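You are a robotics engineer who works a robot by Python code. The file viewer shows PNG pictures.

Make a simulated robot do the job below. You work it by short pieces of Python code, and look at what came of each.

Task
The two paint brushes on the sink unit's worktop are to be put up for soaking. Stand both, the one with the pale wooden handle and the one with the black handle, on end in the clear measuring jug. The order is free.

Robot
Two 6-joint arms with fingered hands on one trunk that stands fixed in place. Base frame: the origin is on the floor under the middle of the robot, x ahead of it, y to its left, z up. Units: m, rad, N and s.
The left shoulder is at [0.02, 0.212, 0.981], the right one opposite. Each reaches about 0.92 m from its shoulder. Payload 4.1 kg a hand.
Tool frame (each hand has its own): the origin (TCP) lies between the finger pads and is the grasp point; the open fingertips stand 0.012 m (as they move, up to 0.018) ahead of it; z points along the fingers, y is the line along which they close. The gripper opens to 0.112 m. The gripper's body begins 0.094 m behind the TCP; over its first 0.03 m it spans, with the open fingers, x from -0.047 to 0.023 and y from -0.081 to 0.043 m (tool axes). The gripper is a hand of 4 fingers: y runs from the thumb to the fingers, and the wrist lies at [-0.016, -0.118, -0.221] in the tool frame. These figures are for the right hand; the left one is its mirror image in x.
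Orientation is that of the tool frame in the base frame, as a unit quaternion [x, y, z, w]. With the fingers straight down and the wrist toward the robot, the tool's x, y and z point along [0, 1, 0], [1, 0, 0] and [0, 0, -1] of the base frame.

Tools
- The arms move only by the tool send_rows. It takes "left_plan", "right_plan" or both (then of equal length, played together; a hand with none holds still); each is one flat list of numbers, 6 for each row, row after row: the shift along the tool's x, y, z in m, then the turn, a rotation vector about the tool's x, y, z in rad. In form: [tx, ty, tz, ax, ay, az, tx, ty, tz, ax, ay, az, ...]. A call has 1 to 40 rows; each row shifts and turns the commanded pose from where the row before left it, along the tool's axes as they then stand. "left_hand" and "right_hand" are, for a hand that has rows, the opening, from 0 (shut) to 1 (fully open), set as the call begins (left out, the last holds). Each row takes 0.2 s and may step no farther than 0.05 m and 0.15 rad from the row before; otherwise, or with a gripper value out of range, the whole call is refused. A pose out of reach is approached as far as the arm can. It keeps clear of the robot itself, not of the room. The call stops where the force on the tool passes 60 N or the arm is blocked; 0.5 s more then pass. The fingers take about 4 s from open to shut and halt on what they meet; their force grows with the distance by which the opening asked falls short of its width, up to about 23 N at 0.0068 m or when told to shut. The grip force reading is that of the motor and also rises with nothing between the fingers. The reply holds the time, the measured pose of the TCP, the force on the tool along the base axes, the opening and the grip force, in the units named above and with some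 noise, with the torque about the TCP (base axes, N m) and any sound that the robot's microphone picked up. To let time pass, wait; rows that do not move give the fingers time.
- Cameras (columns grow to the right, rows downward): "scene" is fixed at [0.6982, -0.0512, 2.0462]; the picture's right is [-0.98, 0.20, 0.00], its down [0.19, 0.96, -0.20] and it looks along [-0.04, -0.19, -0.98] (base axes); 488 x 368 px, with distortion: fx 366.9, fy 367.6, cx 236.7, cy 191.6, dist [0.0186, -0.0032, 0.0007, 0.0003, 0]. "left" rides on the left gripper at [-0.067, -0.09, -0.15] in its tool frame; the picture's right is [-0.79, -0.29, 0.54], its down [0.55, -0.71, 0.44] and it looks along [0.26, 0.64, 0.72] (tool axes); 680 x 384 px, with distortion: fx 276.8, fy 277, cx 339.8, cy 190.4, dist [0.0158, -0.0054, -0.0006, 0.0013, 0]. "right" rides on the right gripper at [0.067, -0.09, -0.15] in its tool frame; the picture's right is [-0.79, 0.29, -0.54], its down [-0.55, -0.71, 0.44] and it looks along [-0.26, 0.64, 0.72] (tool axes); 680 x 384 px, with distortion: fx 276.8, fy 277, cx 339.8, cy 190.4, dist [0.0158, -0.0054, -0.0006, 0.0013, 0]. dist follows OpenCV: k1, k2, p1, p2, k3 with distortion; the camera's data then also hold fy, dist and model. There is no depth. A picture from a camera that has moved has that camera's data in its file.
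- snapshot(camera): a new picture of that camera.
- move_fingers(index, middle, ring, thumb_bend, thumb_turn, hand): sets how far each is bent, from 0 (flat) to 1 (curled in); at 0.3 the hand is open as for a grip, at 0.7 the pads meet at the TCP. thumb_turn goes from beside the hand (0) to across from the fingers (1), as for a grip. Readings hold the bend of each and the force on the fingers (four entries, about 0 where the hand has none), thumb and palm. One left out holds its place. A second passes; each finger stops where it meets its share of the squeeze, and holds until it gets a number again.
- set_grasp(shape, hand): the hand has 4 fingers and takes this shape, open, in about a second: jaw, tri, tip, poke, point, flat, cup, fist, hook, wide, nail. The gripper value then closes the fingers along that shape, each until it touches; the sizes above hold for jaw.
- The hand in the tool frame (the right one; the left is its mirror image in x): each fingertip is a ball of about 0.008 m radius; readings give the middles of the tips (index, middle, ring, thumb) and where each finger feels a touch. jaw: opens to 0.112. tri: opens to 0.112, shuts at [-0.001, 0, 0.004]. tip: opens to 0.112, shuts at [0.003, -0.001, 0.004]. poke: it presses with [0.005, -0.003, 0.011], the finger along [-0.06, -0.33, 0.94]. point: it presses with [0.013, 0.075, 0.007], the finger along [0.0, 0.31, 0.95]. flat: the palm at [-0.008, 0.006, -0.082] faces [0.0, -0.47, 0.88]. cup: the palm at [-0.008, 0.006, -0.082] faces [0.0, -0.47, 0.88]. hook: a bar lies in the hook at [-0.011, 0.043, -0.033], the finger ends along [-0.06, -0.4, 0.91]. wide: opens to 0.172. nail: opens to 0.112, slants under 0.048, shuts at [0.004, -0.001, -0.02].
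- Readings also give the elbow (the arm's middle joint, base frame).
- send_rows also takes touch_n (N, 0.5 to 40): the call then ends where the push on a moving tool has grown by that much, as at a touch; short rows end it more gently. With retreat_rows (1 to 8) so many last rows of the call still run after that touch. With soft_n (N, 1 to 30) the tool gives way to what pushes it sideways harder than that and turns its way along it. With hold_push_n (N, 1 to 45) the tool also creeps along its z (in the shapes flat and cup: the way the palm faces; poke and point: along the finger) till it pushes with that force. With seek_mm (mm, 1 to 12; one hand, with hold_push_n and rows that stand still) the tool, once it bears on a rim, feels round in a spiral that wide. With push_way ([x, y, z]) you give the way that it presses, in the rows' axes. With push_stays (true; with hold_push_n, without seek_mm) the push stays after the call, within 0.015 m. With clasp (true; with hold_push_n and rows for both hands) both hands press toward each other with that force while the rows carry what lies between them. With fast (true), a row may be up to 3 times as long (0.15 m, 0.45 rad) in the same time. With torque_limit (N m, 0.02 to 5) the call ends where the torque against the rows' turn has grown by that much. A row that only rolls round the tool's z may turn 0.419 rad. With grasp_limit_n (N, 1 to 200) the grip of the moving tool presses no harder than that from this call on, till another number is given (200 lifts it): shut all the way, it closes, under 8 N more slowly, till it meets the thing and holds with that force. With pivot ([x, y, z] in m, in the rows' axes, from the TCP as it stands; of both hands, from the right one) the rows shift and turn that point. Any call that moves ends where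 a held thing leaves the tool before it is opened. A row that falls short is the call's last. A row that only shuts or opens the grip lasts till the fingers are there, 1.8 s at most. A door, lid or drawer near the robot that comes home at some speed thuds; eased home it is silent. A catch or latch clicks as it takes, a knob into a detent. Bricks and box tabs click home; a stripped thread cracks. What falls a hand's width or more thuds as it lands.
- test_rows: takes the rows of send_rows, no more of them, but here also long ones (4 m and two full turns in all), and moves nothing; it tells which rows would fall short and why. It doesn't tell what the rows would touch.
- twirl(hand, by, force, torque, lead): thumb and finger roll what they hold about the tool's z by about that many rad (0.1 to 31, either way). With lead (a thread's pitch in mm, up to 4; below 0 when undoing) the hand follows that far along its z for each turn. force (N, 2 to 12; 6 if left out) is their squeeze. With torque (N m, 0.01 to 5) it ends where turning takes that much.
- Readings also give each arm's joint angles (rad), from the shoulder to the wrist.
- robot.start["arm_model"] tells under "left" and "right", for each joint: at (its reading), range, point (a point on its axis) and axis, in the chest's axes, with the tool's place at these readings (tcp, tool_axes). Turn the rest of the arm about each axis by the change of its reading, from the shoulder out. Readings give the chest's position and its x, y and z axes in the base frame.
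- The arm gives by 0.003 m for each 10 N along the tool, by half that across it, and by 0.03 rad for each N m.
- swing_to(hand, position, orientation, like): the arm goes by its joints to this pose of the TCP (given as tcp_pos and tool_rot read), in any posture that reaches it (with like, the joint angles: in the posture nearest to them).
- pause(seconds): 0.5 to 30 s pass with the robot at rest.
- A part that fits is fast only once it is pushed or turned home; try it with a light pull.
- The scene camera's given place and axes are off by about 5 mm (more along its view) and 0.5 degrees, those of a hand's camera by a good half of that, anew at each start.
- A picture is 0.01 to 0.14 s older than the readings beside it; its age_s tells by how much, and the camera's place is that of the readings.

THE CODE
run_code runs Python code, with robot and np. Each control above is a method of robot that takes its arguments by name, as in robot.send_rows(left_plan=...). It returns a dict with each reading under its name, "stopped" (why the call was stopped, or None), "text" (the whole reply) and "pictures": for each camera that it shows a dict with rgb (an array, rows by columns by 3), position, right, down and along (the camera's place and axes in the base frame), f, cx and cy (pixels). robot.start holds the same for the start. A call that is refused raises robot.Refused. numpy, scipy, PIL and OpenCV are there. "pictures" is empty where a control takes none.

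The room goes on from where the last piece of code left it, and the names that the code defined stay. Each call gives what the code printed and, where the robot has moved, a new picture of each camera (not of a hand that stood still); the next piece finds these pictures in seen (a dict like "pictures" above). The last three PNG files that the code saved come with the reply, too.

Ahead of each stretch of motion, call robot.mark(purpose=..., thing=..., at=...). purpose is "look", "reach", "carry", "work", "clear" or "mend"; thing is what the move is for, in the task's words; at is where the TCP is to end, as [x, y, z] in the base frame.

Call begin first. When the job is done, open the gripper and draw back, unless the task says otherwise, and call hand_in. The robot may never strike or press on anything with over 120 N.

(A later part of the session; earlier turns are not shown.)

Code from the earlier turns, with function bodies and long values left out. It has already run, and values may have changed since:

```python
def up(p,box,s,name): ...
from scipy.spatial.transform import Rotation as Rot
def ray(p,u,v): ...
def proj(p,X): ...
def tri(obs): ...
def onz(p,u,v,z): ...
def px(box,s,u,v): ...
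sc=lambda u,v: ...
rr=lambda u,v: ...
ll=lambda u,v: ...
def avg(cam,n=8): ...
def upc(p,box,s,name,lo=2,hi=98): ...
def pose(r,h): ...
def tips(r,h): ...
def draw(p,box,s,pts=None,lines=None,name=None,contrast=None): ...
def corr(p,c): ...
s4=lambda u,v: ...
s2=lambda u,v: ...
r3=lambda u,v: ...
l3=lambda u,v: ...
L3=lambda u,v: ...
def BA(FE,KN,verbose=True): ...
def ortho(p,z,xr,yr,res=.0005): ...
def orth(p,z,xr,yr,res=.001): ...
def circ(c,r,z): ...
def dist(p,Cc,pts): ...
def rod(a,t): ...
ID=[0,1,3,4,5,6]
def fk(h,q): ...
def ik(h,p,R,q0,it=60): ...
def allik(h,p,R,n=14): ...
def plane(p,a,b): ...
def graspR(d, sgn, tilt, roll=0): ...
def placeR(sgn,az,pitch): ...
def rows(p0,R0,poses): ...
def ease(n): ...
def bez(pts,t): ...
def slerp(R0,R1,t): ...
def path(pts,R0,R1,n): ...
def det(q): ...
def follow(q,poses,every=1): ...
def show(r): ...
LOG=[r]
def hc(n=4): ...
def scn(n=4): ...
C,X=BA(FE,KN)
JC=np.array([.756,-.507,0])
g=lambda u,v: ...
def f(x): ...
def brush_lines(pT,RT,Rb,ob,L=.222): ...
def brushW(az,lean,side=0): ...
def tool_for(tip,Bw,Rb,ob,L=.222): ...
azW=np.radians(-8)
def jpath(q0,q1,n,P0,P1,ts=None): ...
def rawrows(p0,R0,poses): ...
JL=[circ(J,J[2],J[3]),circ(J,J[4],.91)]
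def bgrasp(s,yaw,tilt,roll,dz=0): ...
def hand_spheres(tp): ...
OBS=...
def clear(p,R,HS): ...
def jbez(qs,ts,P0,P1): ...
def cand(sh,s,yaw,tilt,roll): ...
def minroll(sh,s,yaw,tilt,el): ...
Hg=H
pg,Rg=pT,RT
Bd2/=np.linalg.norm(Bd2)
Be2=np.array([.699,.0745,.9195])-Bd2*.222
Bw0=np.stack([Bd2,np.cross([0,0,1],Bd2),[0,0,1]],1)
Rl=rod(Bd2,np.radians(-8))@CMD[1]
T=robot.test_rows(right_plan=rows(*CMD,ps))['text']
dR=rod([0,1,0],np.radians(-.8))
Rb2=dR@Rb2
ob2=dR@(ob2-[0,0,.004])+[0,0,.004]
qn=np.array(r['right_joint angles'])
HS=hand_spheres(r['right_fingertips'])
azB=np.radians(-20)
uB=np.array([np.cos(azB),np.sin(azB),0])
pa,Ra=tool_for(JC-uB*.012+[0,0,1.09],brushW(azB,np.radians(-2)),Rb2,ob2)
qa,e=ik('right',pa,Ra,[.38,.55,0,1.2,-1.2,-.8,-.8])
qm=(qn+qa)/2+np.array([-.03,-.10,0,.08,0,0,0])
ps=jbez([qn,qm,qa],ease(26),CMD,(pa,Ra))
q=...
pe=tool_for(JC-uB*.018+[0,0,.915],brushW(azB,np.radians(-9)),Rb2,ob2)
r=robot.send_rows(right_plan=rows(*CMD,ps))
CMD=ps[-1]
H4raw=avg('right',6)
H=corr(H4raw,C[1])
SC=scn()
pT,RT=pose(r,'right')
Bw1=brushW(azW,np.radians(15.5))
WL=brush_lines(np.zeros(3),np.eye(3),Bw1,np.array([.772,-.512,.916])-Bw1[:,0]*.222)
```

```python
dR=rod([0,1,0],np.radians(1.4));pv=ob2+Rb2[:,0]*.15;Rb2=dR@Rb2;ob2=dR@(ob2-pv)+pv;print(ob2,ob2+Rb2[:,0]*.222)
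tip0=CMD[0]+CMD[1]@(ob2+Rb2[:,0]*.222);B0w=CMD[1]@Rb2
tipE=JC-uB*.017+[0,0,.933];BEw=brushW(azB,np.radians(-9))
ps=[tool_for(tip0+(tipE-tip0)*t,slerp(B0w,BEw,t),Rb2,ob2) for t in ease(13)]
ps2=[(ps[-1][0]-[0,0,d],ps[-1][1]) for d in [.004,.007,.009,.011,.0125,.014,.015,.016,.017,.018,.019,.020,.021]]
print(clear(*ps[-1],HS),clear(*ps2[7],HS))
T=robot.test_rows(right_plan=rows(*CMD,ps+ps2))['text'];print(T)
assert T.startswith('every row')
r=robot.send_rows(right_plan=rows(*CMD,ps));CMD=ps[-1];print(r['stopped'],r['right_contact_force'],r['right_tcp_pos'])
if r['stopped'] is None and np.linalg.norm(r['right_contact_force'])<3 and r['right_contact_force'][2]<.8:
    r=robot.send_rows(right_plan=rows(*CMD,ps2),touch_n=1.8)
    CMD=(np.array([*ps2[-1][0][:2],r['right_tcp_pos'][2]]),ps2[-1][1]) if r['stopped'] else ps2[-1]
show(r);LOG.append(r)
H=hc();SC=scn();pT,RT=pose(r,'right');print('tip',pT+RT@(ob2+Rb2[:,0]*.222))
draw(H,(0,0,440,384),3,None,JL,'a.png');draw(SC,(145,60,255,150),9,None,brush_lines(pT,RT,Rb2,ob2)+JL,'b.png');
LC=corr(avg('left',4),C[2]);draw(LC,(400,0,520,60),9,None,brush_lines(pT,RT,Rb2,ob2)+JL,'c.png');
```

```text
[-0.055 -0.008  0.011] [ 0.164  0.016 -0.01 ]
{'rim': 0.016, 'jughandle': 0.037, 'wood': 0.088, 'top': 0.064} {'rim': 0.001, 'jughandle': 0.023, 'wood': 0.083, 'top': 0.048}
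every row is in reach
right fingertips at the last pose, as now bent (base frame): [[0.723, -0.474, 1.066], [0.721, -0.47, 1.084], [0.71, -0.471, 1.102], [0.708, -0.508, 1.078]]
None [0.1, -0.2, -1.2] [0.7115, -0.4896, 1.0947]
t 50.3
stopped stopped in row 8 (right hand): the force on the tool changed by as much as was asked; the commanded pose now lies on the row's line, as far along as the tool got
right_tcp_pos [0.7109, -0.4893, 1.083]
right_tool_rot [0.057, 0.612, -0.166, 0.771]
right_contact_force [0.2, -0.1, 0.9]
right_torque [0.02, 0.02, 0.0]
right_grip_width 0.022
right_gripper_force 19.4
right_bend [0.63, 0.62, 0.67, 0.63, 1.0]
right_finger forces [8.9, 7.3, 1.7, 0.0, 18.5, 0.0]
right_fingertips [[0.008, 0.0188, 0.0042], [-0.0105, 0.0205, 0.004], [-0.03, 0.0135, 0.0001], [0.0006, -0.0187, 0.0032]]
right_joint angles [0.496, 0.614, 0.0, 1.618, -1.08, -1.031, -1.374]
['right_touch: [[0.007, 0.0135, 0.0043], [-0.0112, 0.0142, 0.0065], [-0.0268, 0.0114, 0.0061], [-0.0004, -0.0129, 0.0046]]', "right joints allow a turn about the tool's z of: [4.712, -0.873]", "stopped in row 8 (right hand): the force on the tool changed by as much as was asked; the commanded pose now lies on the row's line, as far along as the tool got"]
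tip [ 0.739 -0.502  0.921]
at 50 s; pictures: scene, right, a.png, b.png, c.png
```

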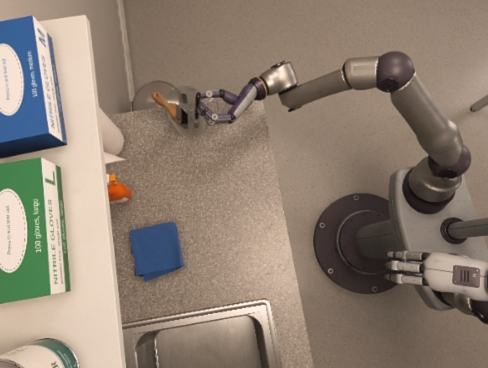

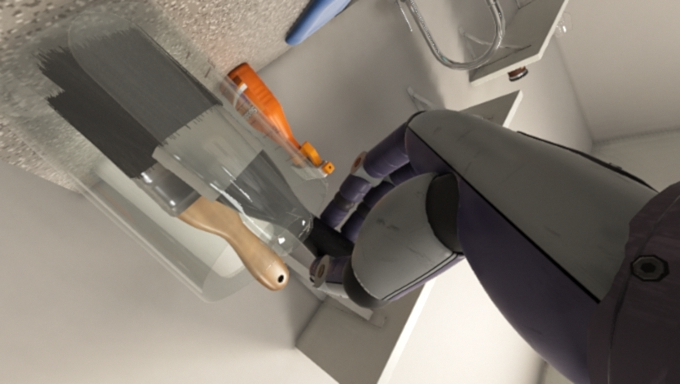

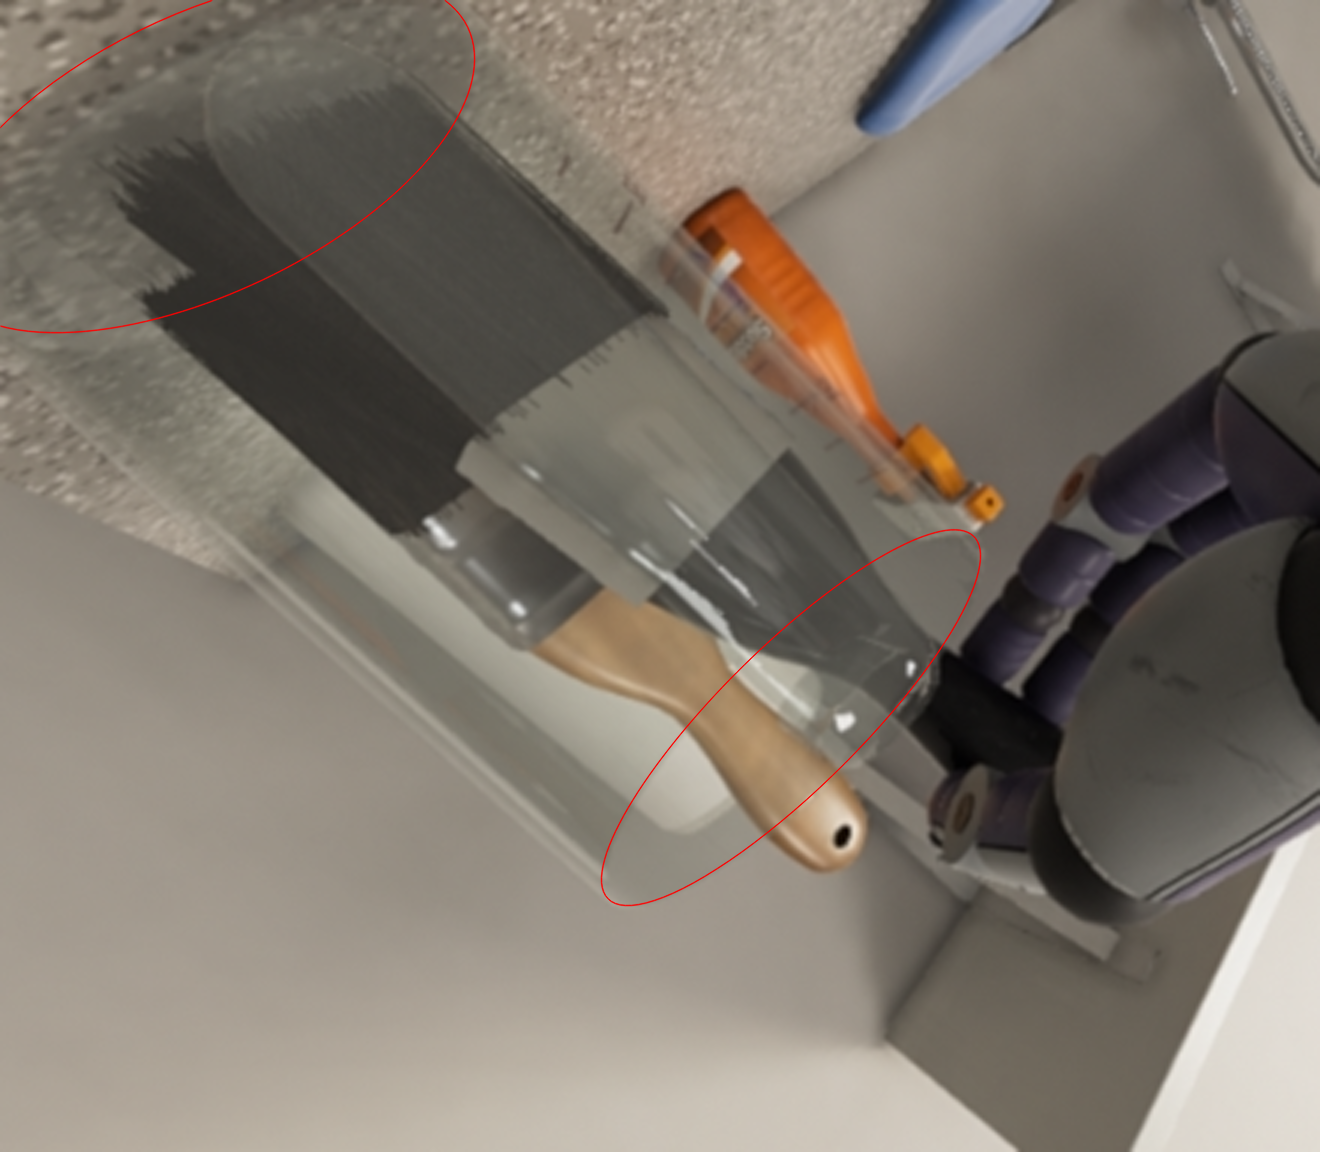

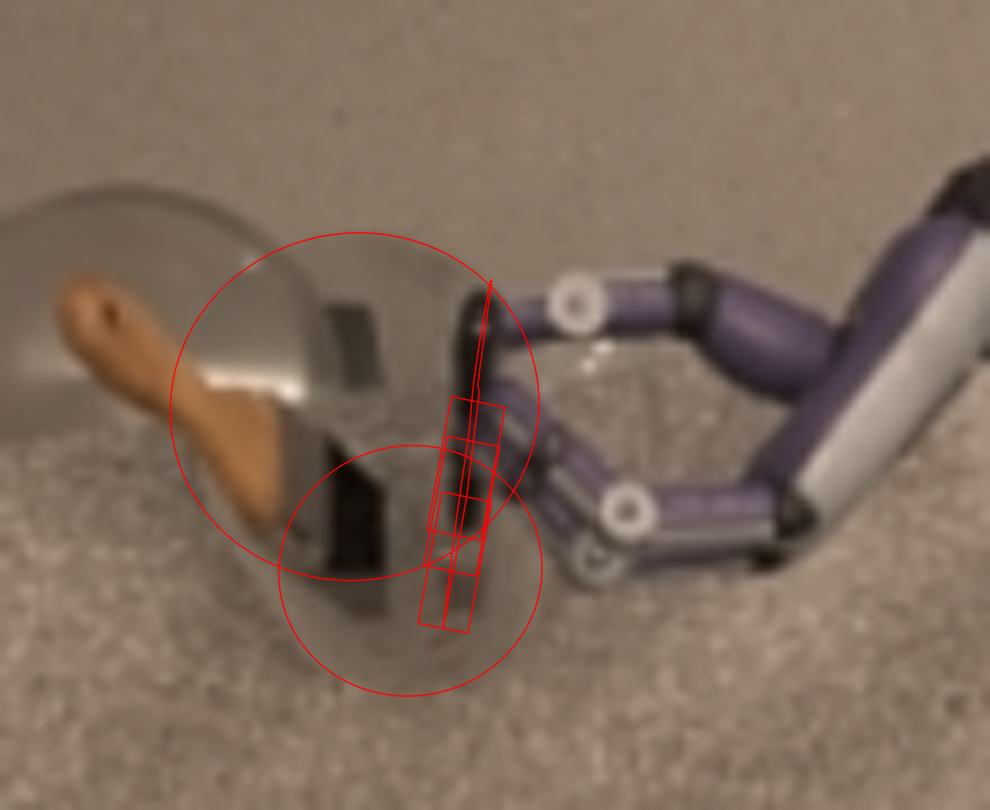

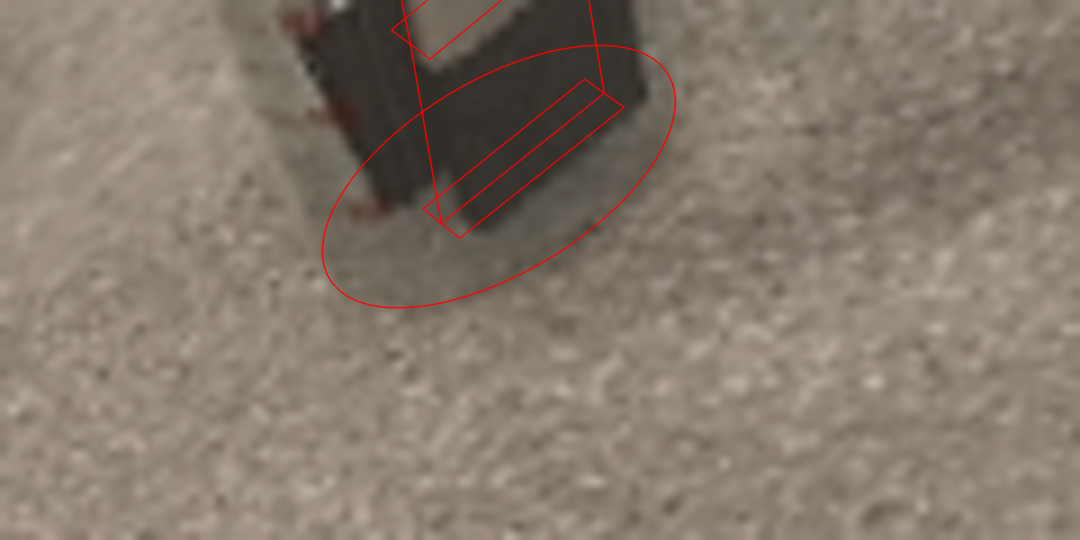

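```python
END=CMD[0]-uB*.15+[0,0,.09]
robot.mark(purpose='clear',thing='paint brush with the black handle',at=END.tolist())
r=robot.send_rows(right_plan=[0.]*6,right_hand=.46);show(r);LOG.append(r)
H=hc();SC=scn()
draw(H,(0,0,440,384),3,None,JL,'a.png');draw(SC,(145,60,255,150),9,None,JL,'b.png');
```

```text
t 51.9
stopped None
right_tcp_pos [0.7109, -0.4892, 1.0829]
right_tool_rot [0.057, 0.612, -0.166, 0.771]
right_contact_force [0.0, 0.2, 0.0]
right_torque [-0.02, -0.02, 0.01]
right_grip_width 0.0501
right_gripper_force 0.0
right_bend [0.52, 0.52, 0.52, 0.52, 1.0]
right_finger forces [0.0, 0.1, 0.0, 0.0, 0.0, 0.1]
right_fingertips [[0.0095, 0.0326, 0.0039], [-0.0124, 0.0327, 0.0031], [-0.031, 0.0341, -0.0003], [0.0001, -0.0346, 0.0033]]
right_joint angles [0.496, 0.614, 0.0, 1.618, -1.08, -1.031, -1.374]
['right_mean force: [0.09, -0.01, 0.29]', "right joints allow a turn about the tool's z of: [4.712, -0.873]"]
at 52 s; pictures: scene, right, a.png, b.png
```

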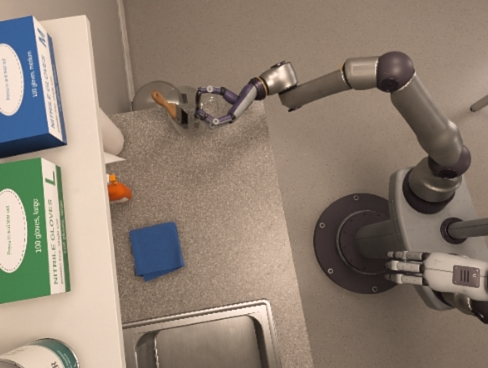

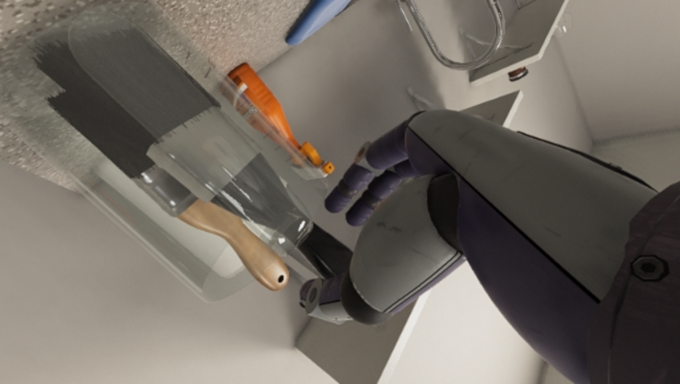

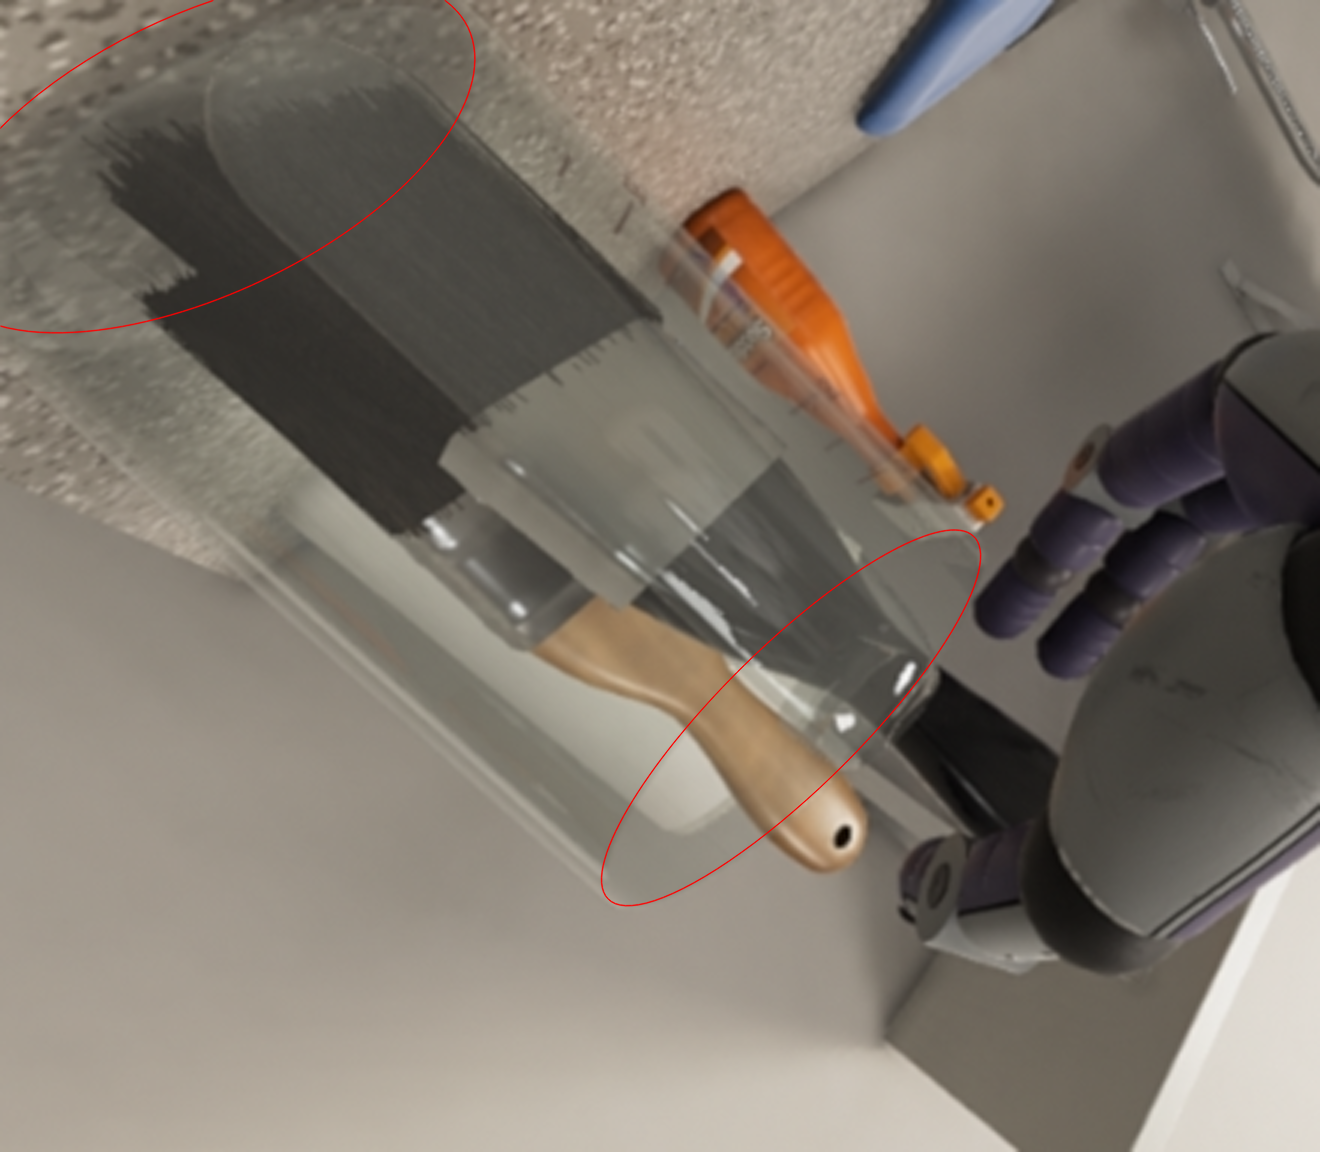

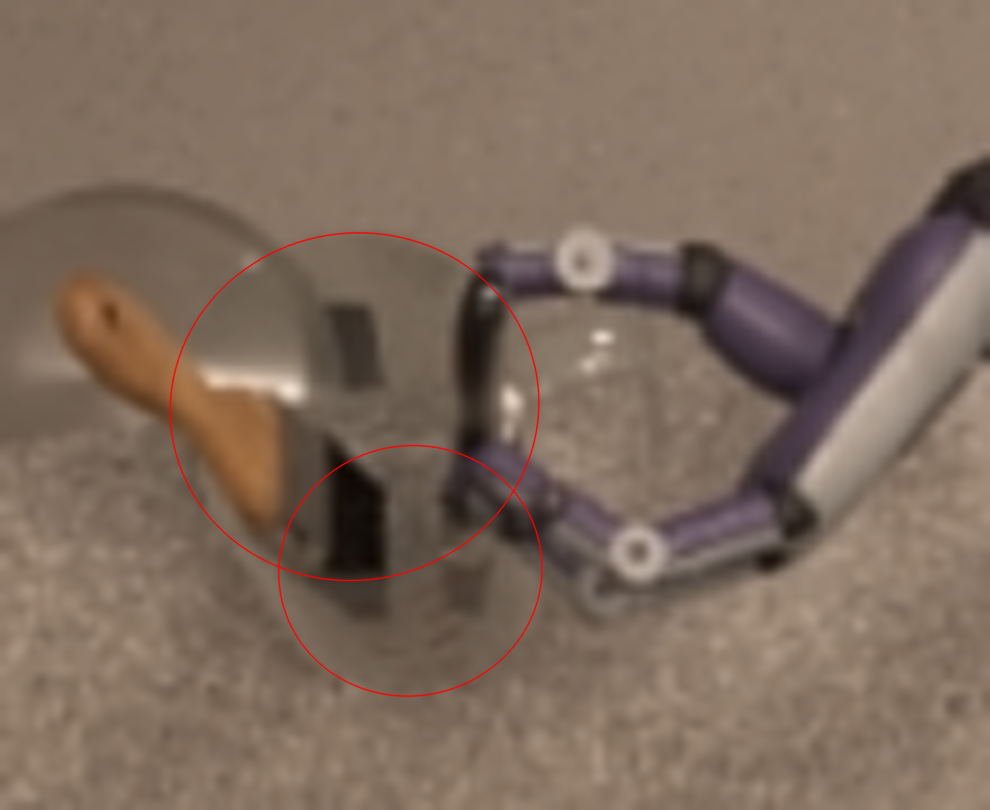

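```python
zh=CMD[1][:,2]*[1,1,0];zh/=np.linalg.norm(zh)
END=CMD[0]-zh*.16+[0,0,.08]
robot.mark(purpose='clear',thing='paint brush with the black handle',at=END.tolist())
ps=path([CMD[0],CMD[0]-zh*.05+[0,0,.04],END],CMD[1],CMD[1],11)
T=robot.test_rows(right_plan=rows(*CMD,ps))['text'];print(T)
assert T.startswith('every row')
r=robot.send_rows(right_plan=rows(*CMD,ps),right_hand=1);CMD=ps[-1];show(r);LOG.append(r)
H=hc();SC=scn(8);LC=corr(avg('left',4),C[2])
draw(H,(0,0,440,384),3,None,None,'a.png');draw(SC,(145,60,255,150),9,None,JL,'b.png');draw(LC,(400,0,520,60),9,None,JL,'c.png');
```

```text
every row is in reach
right fingertips at the last pose, as now bent (base frame): [[0.575, -0.413, 1.152], [0.571, -0.409, 1.171], [0.564, -0.404, 1.189], [0.55, -0.475, 1.168]]
t 54.6
stopped None
right_tcp_pos [0.5602, -0.4402, 1.1621]
right_tool_rot [0.057, 0.612, -0.166, 0.771]
right_contact_force [-0.3, 0.7, 0.4]
right_torque [0.0, 0.04, -0.03]
right_grip_width 0.1065
right_gripper_force 0.1
right_bend [0.3, 0.3, 0.3, 0.34, 0.97]
right_finger forces [0.1, 0.0, 0.0, 0.1, 0.0, 0.1]
right_fingertips [[0.0116, 0.0636, 0.0042], [-0.0113, 0.064, 0.0046], [-0.034, 0.0644, 0.0006], [-0.0001, -0.0639, 0.0016]]
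right_joint angles [0.515, 0.134, 0.0, 2.176, -1.056, -1.082, -1.445]
["right joints allow a turn about the tool's z of: [1.396, -0.698]"]
at 55 s; pictures: scene, right, a.png, b.png, c.png
```

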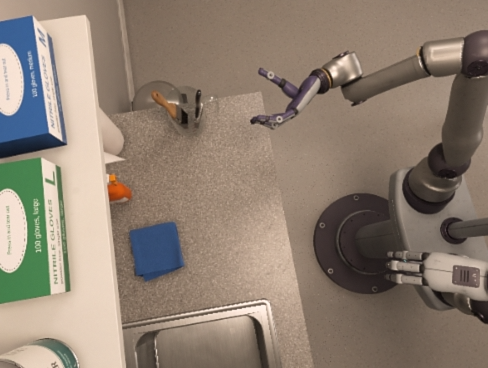

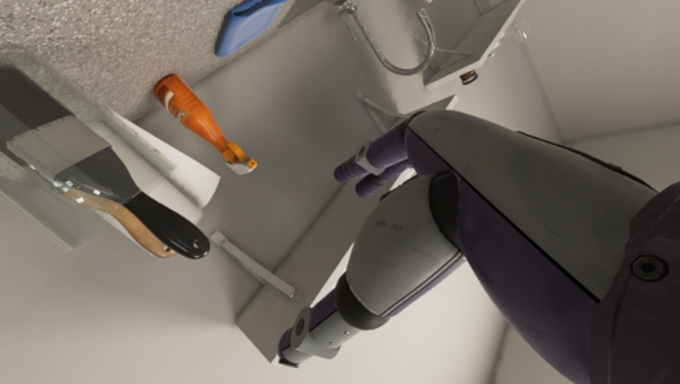

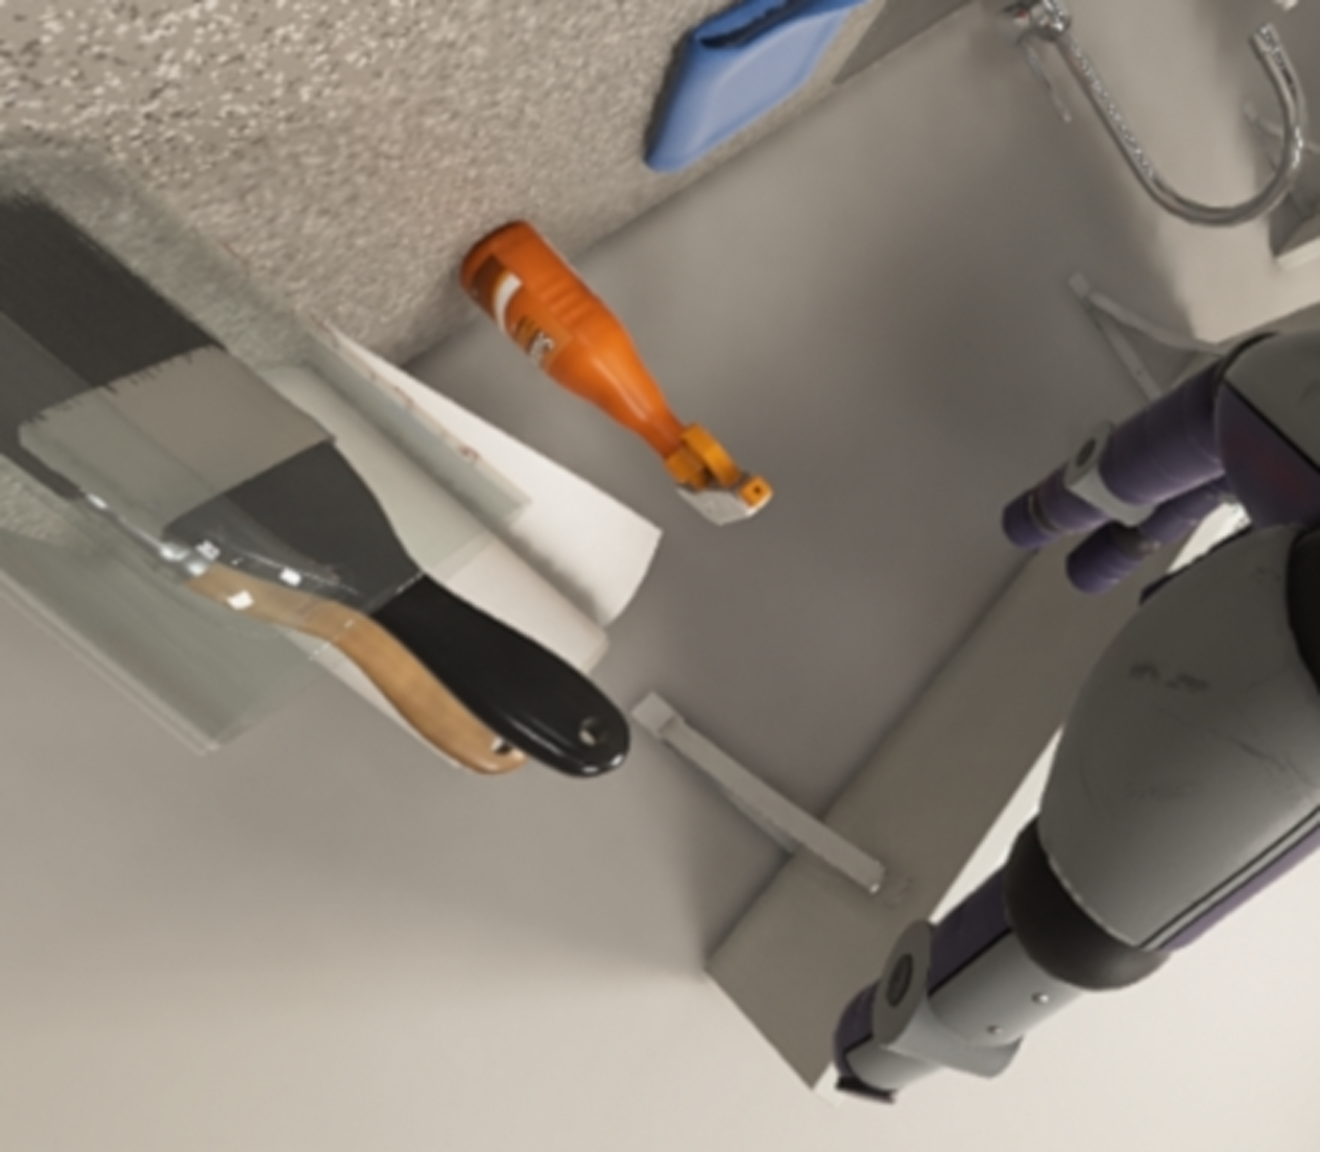

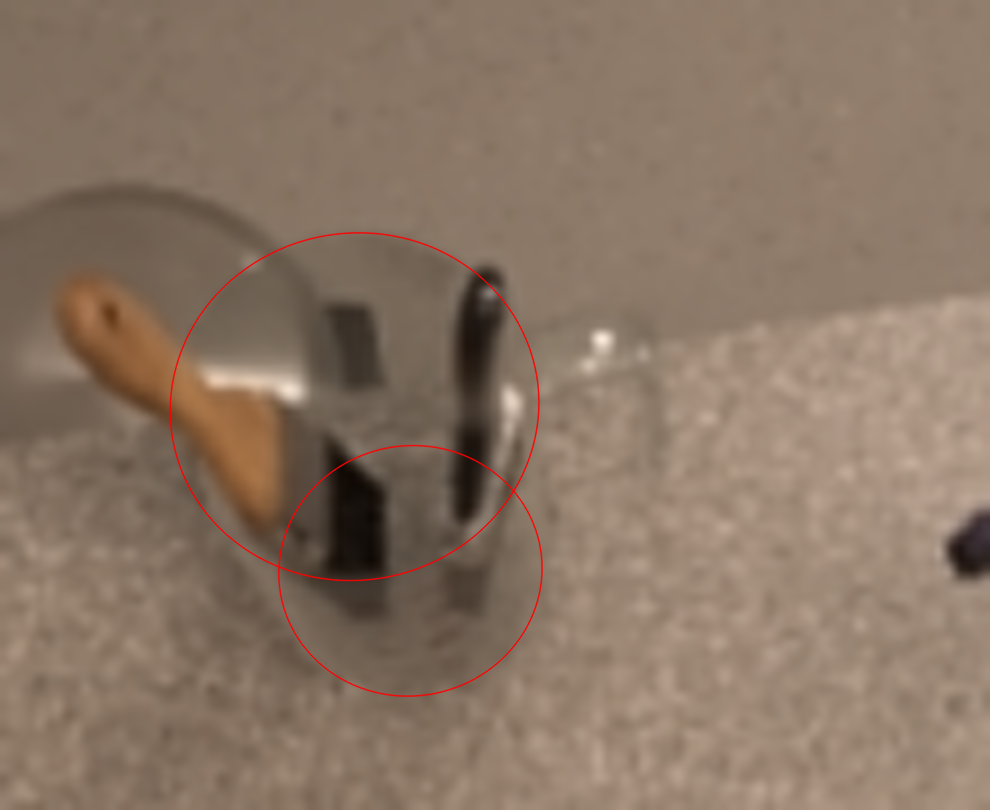

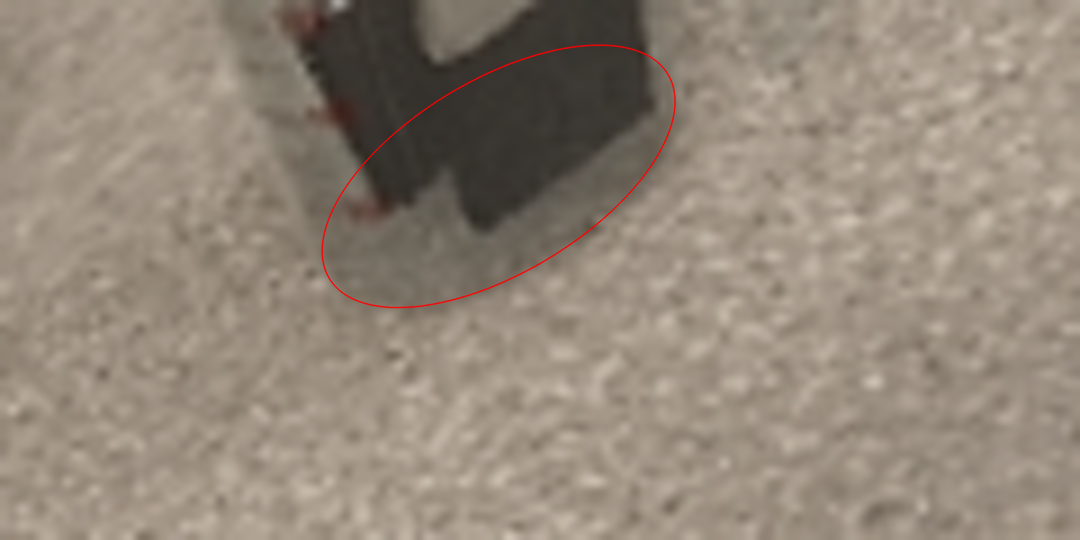

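Request:
hand_in()

```text
Handed in.
```

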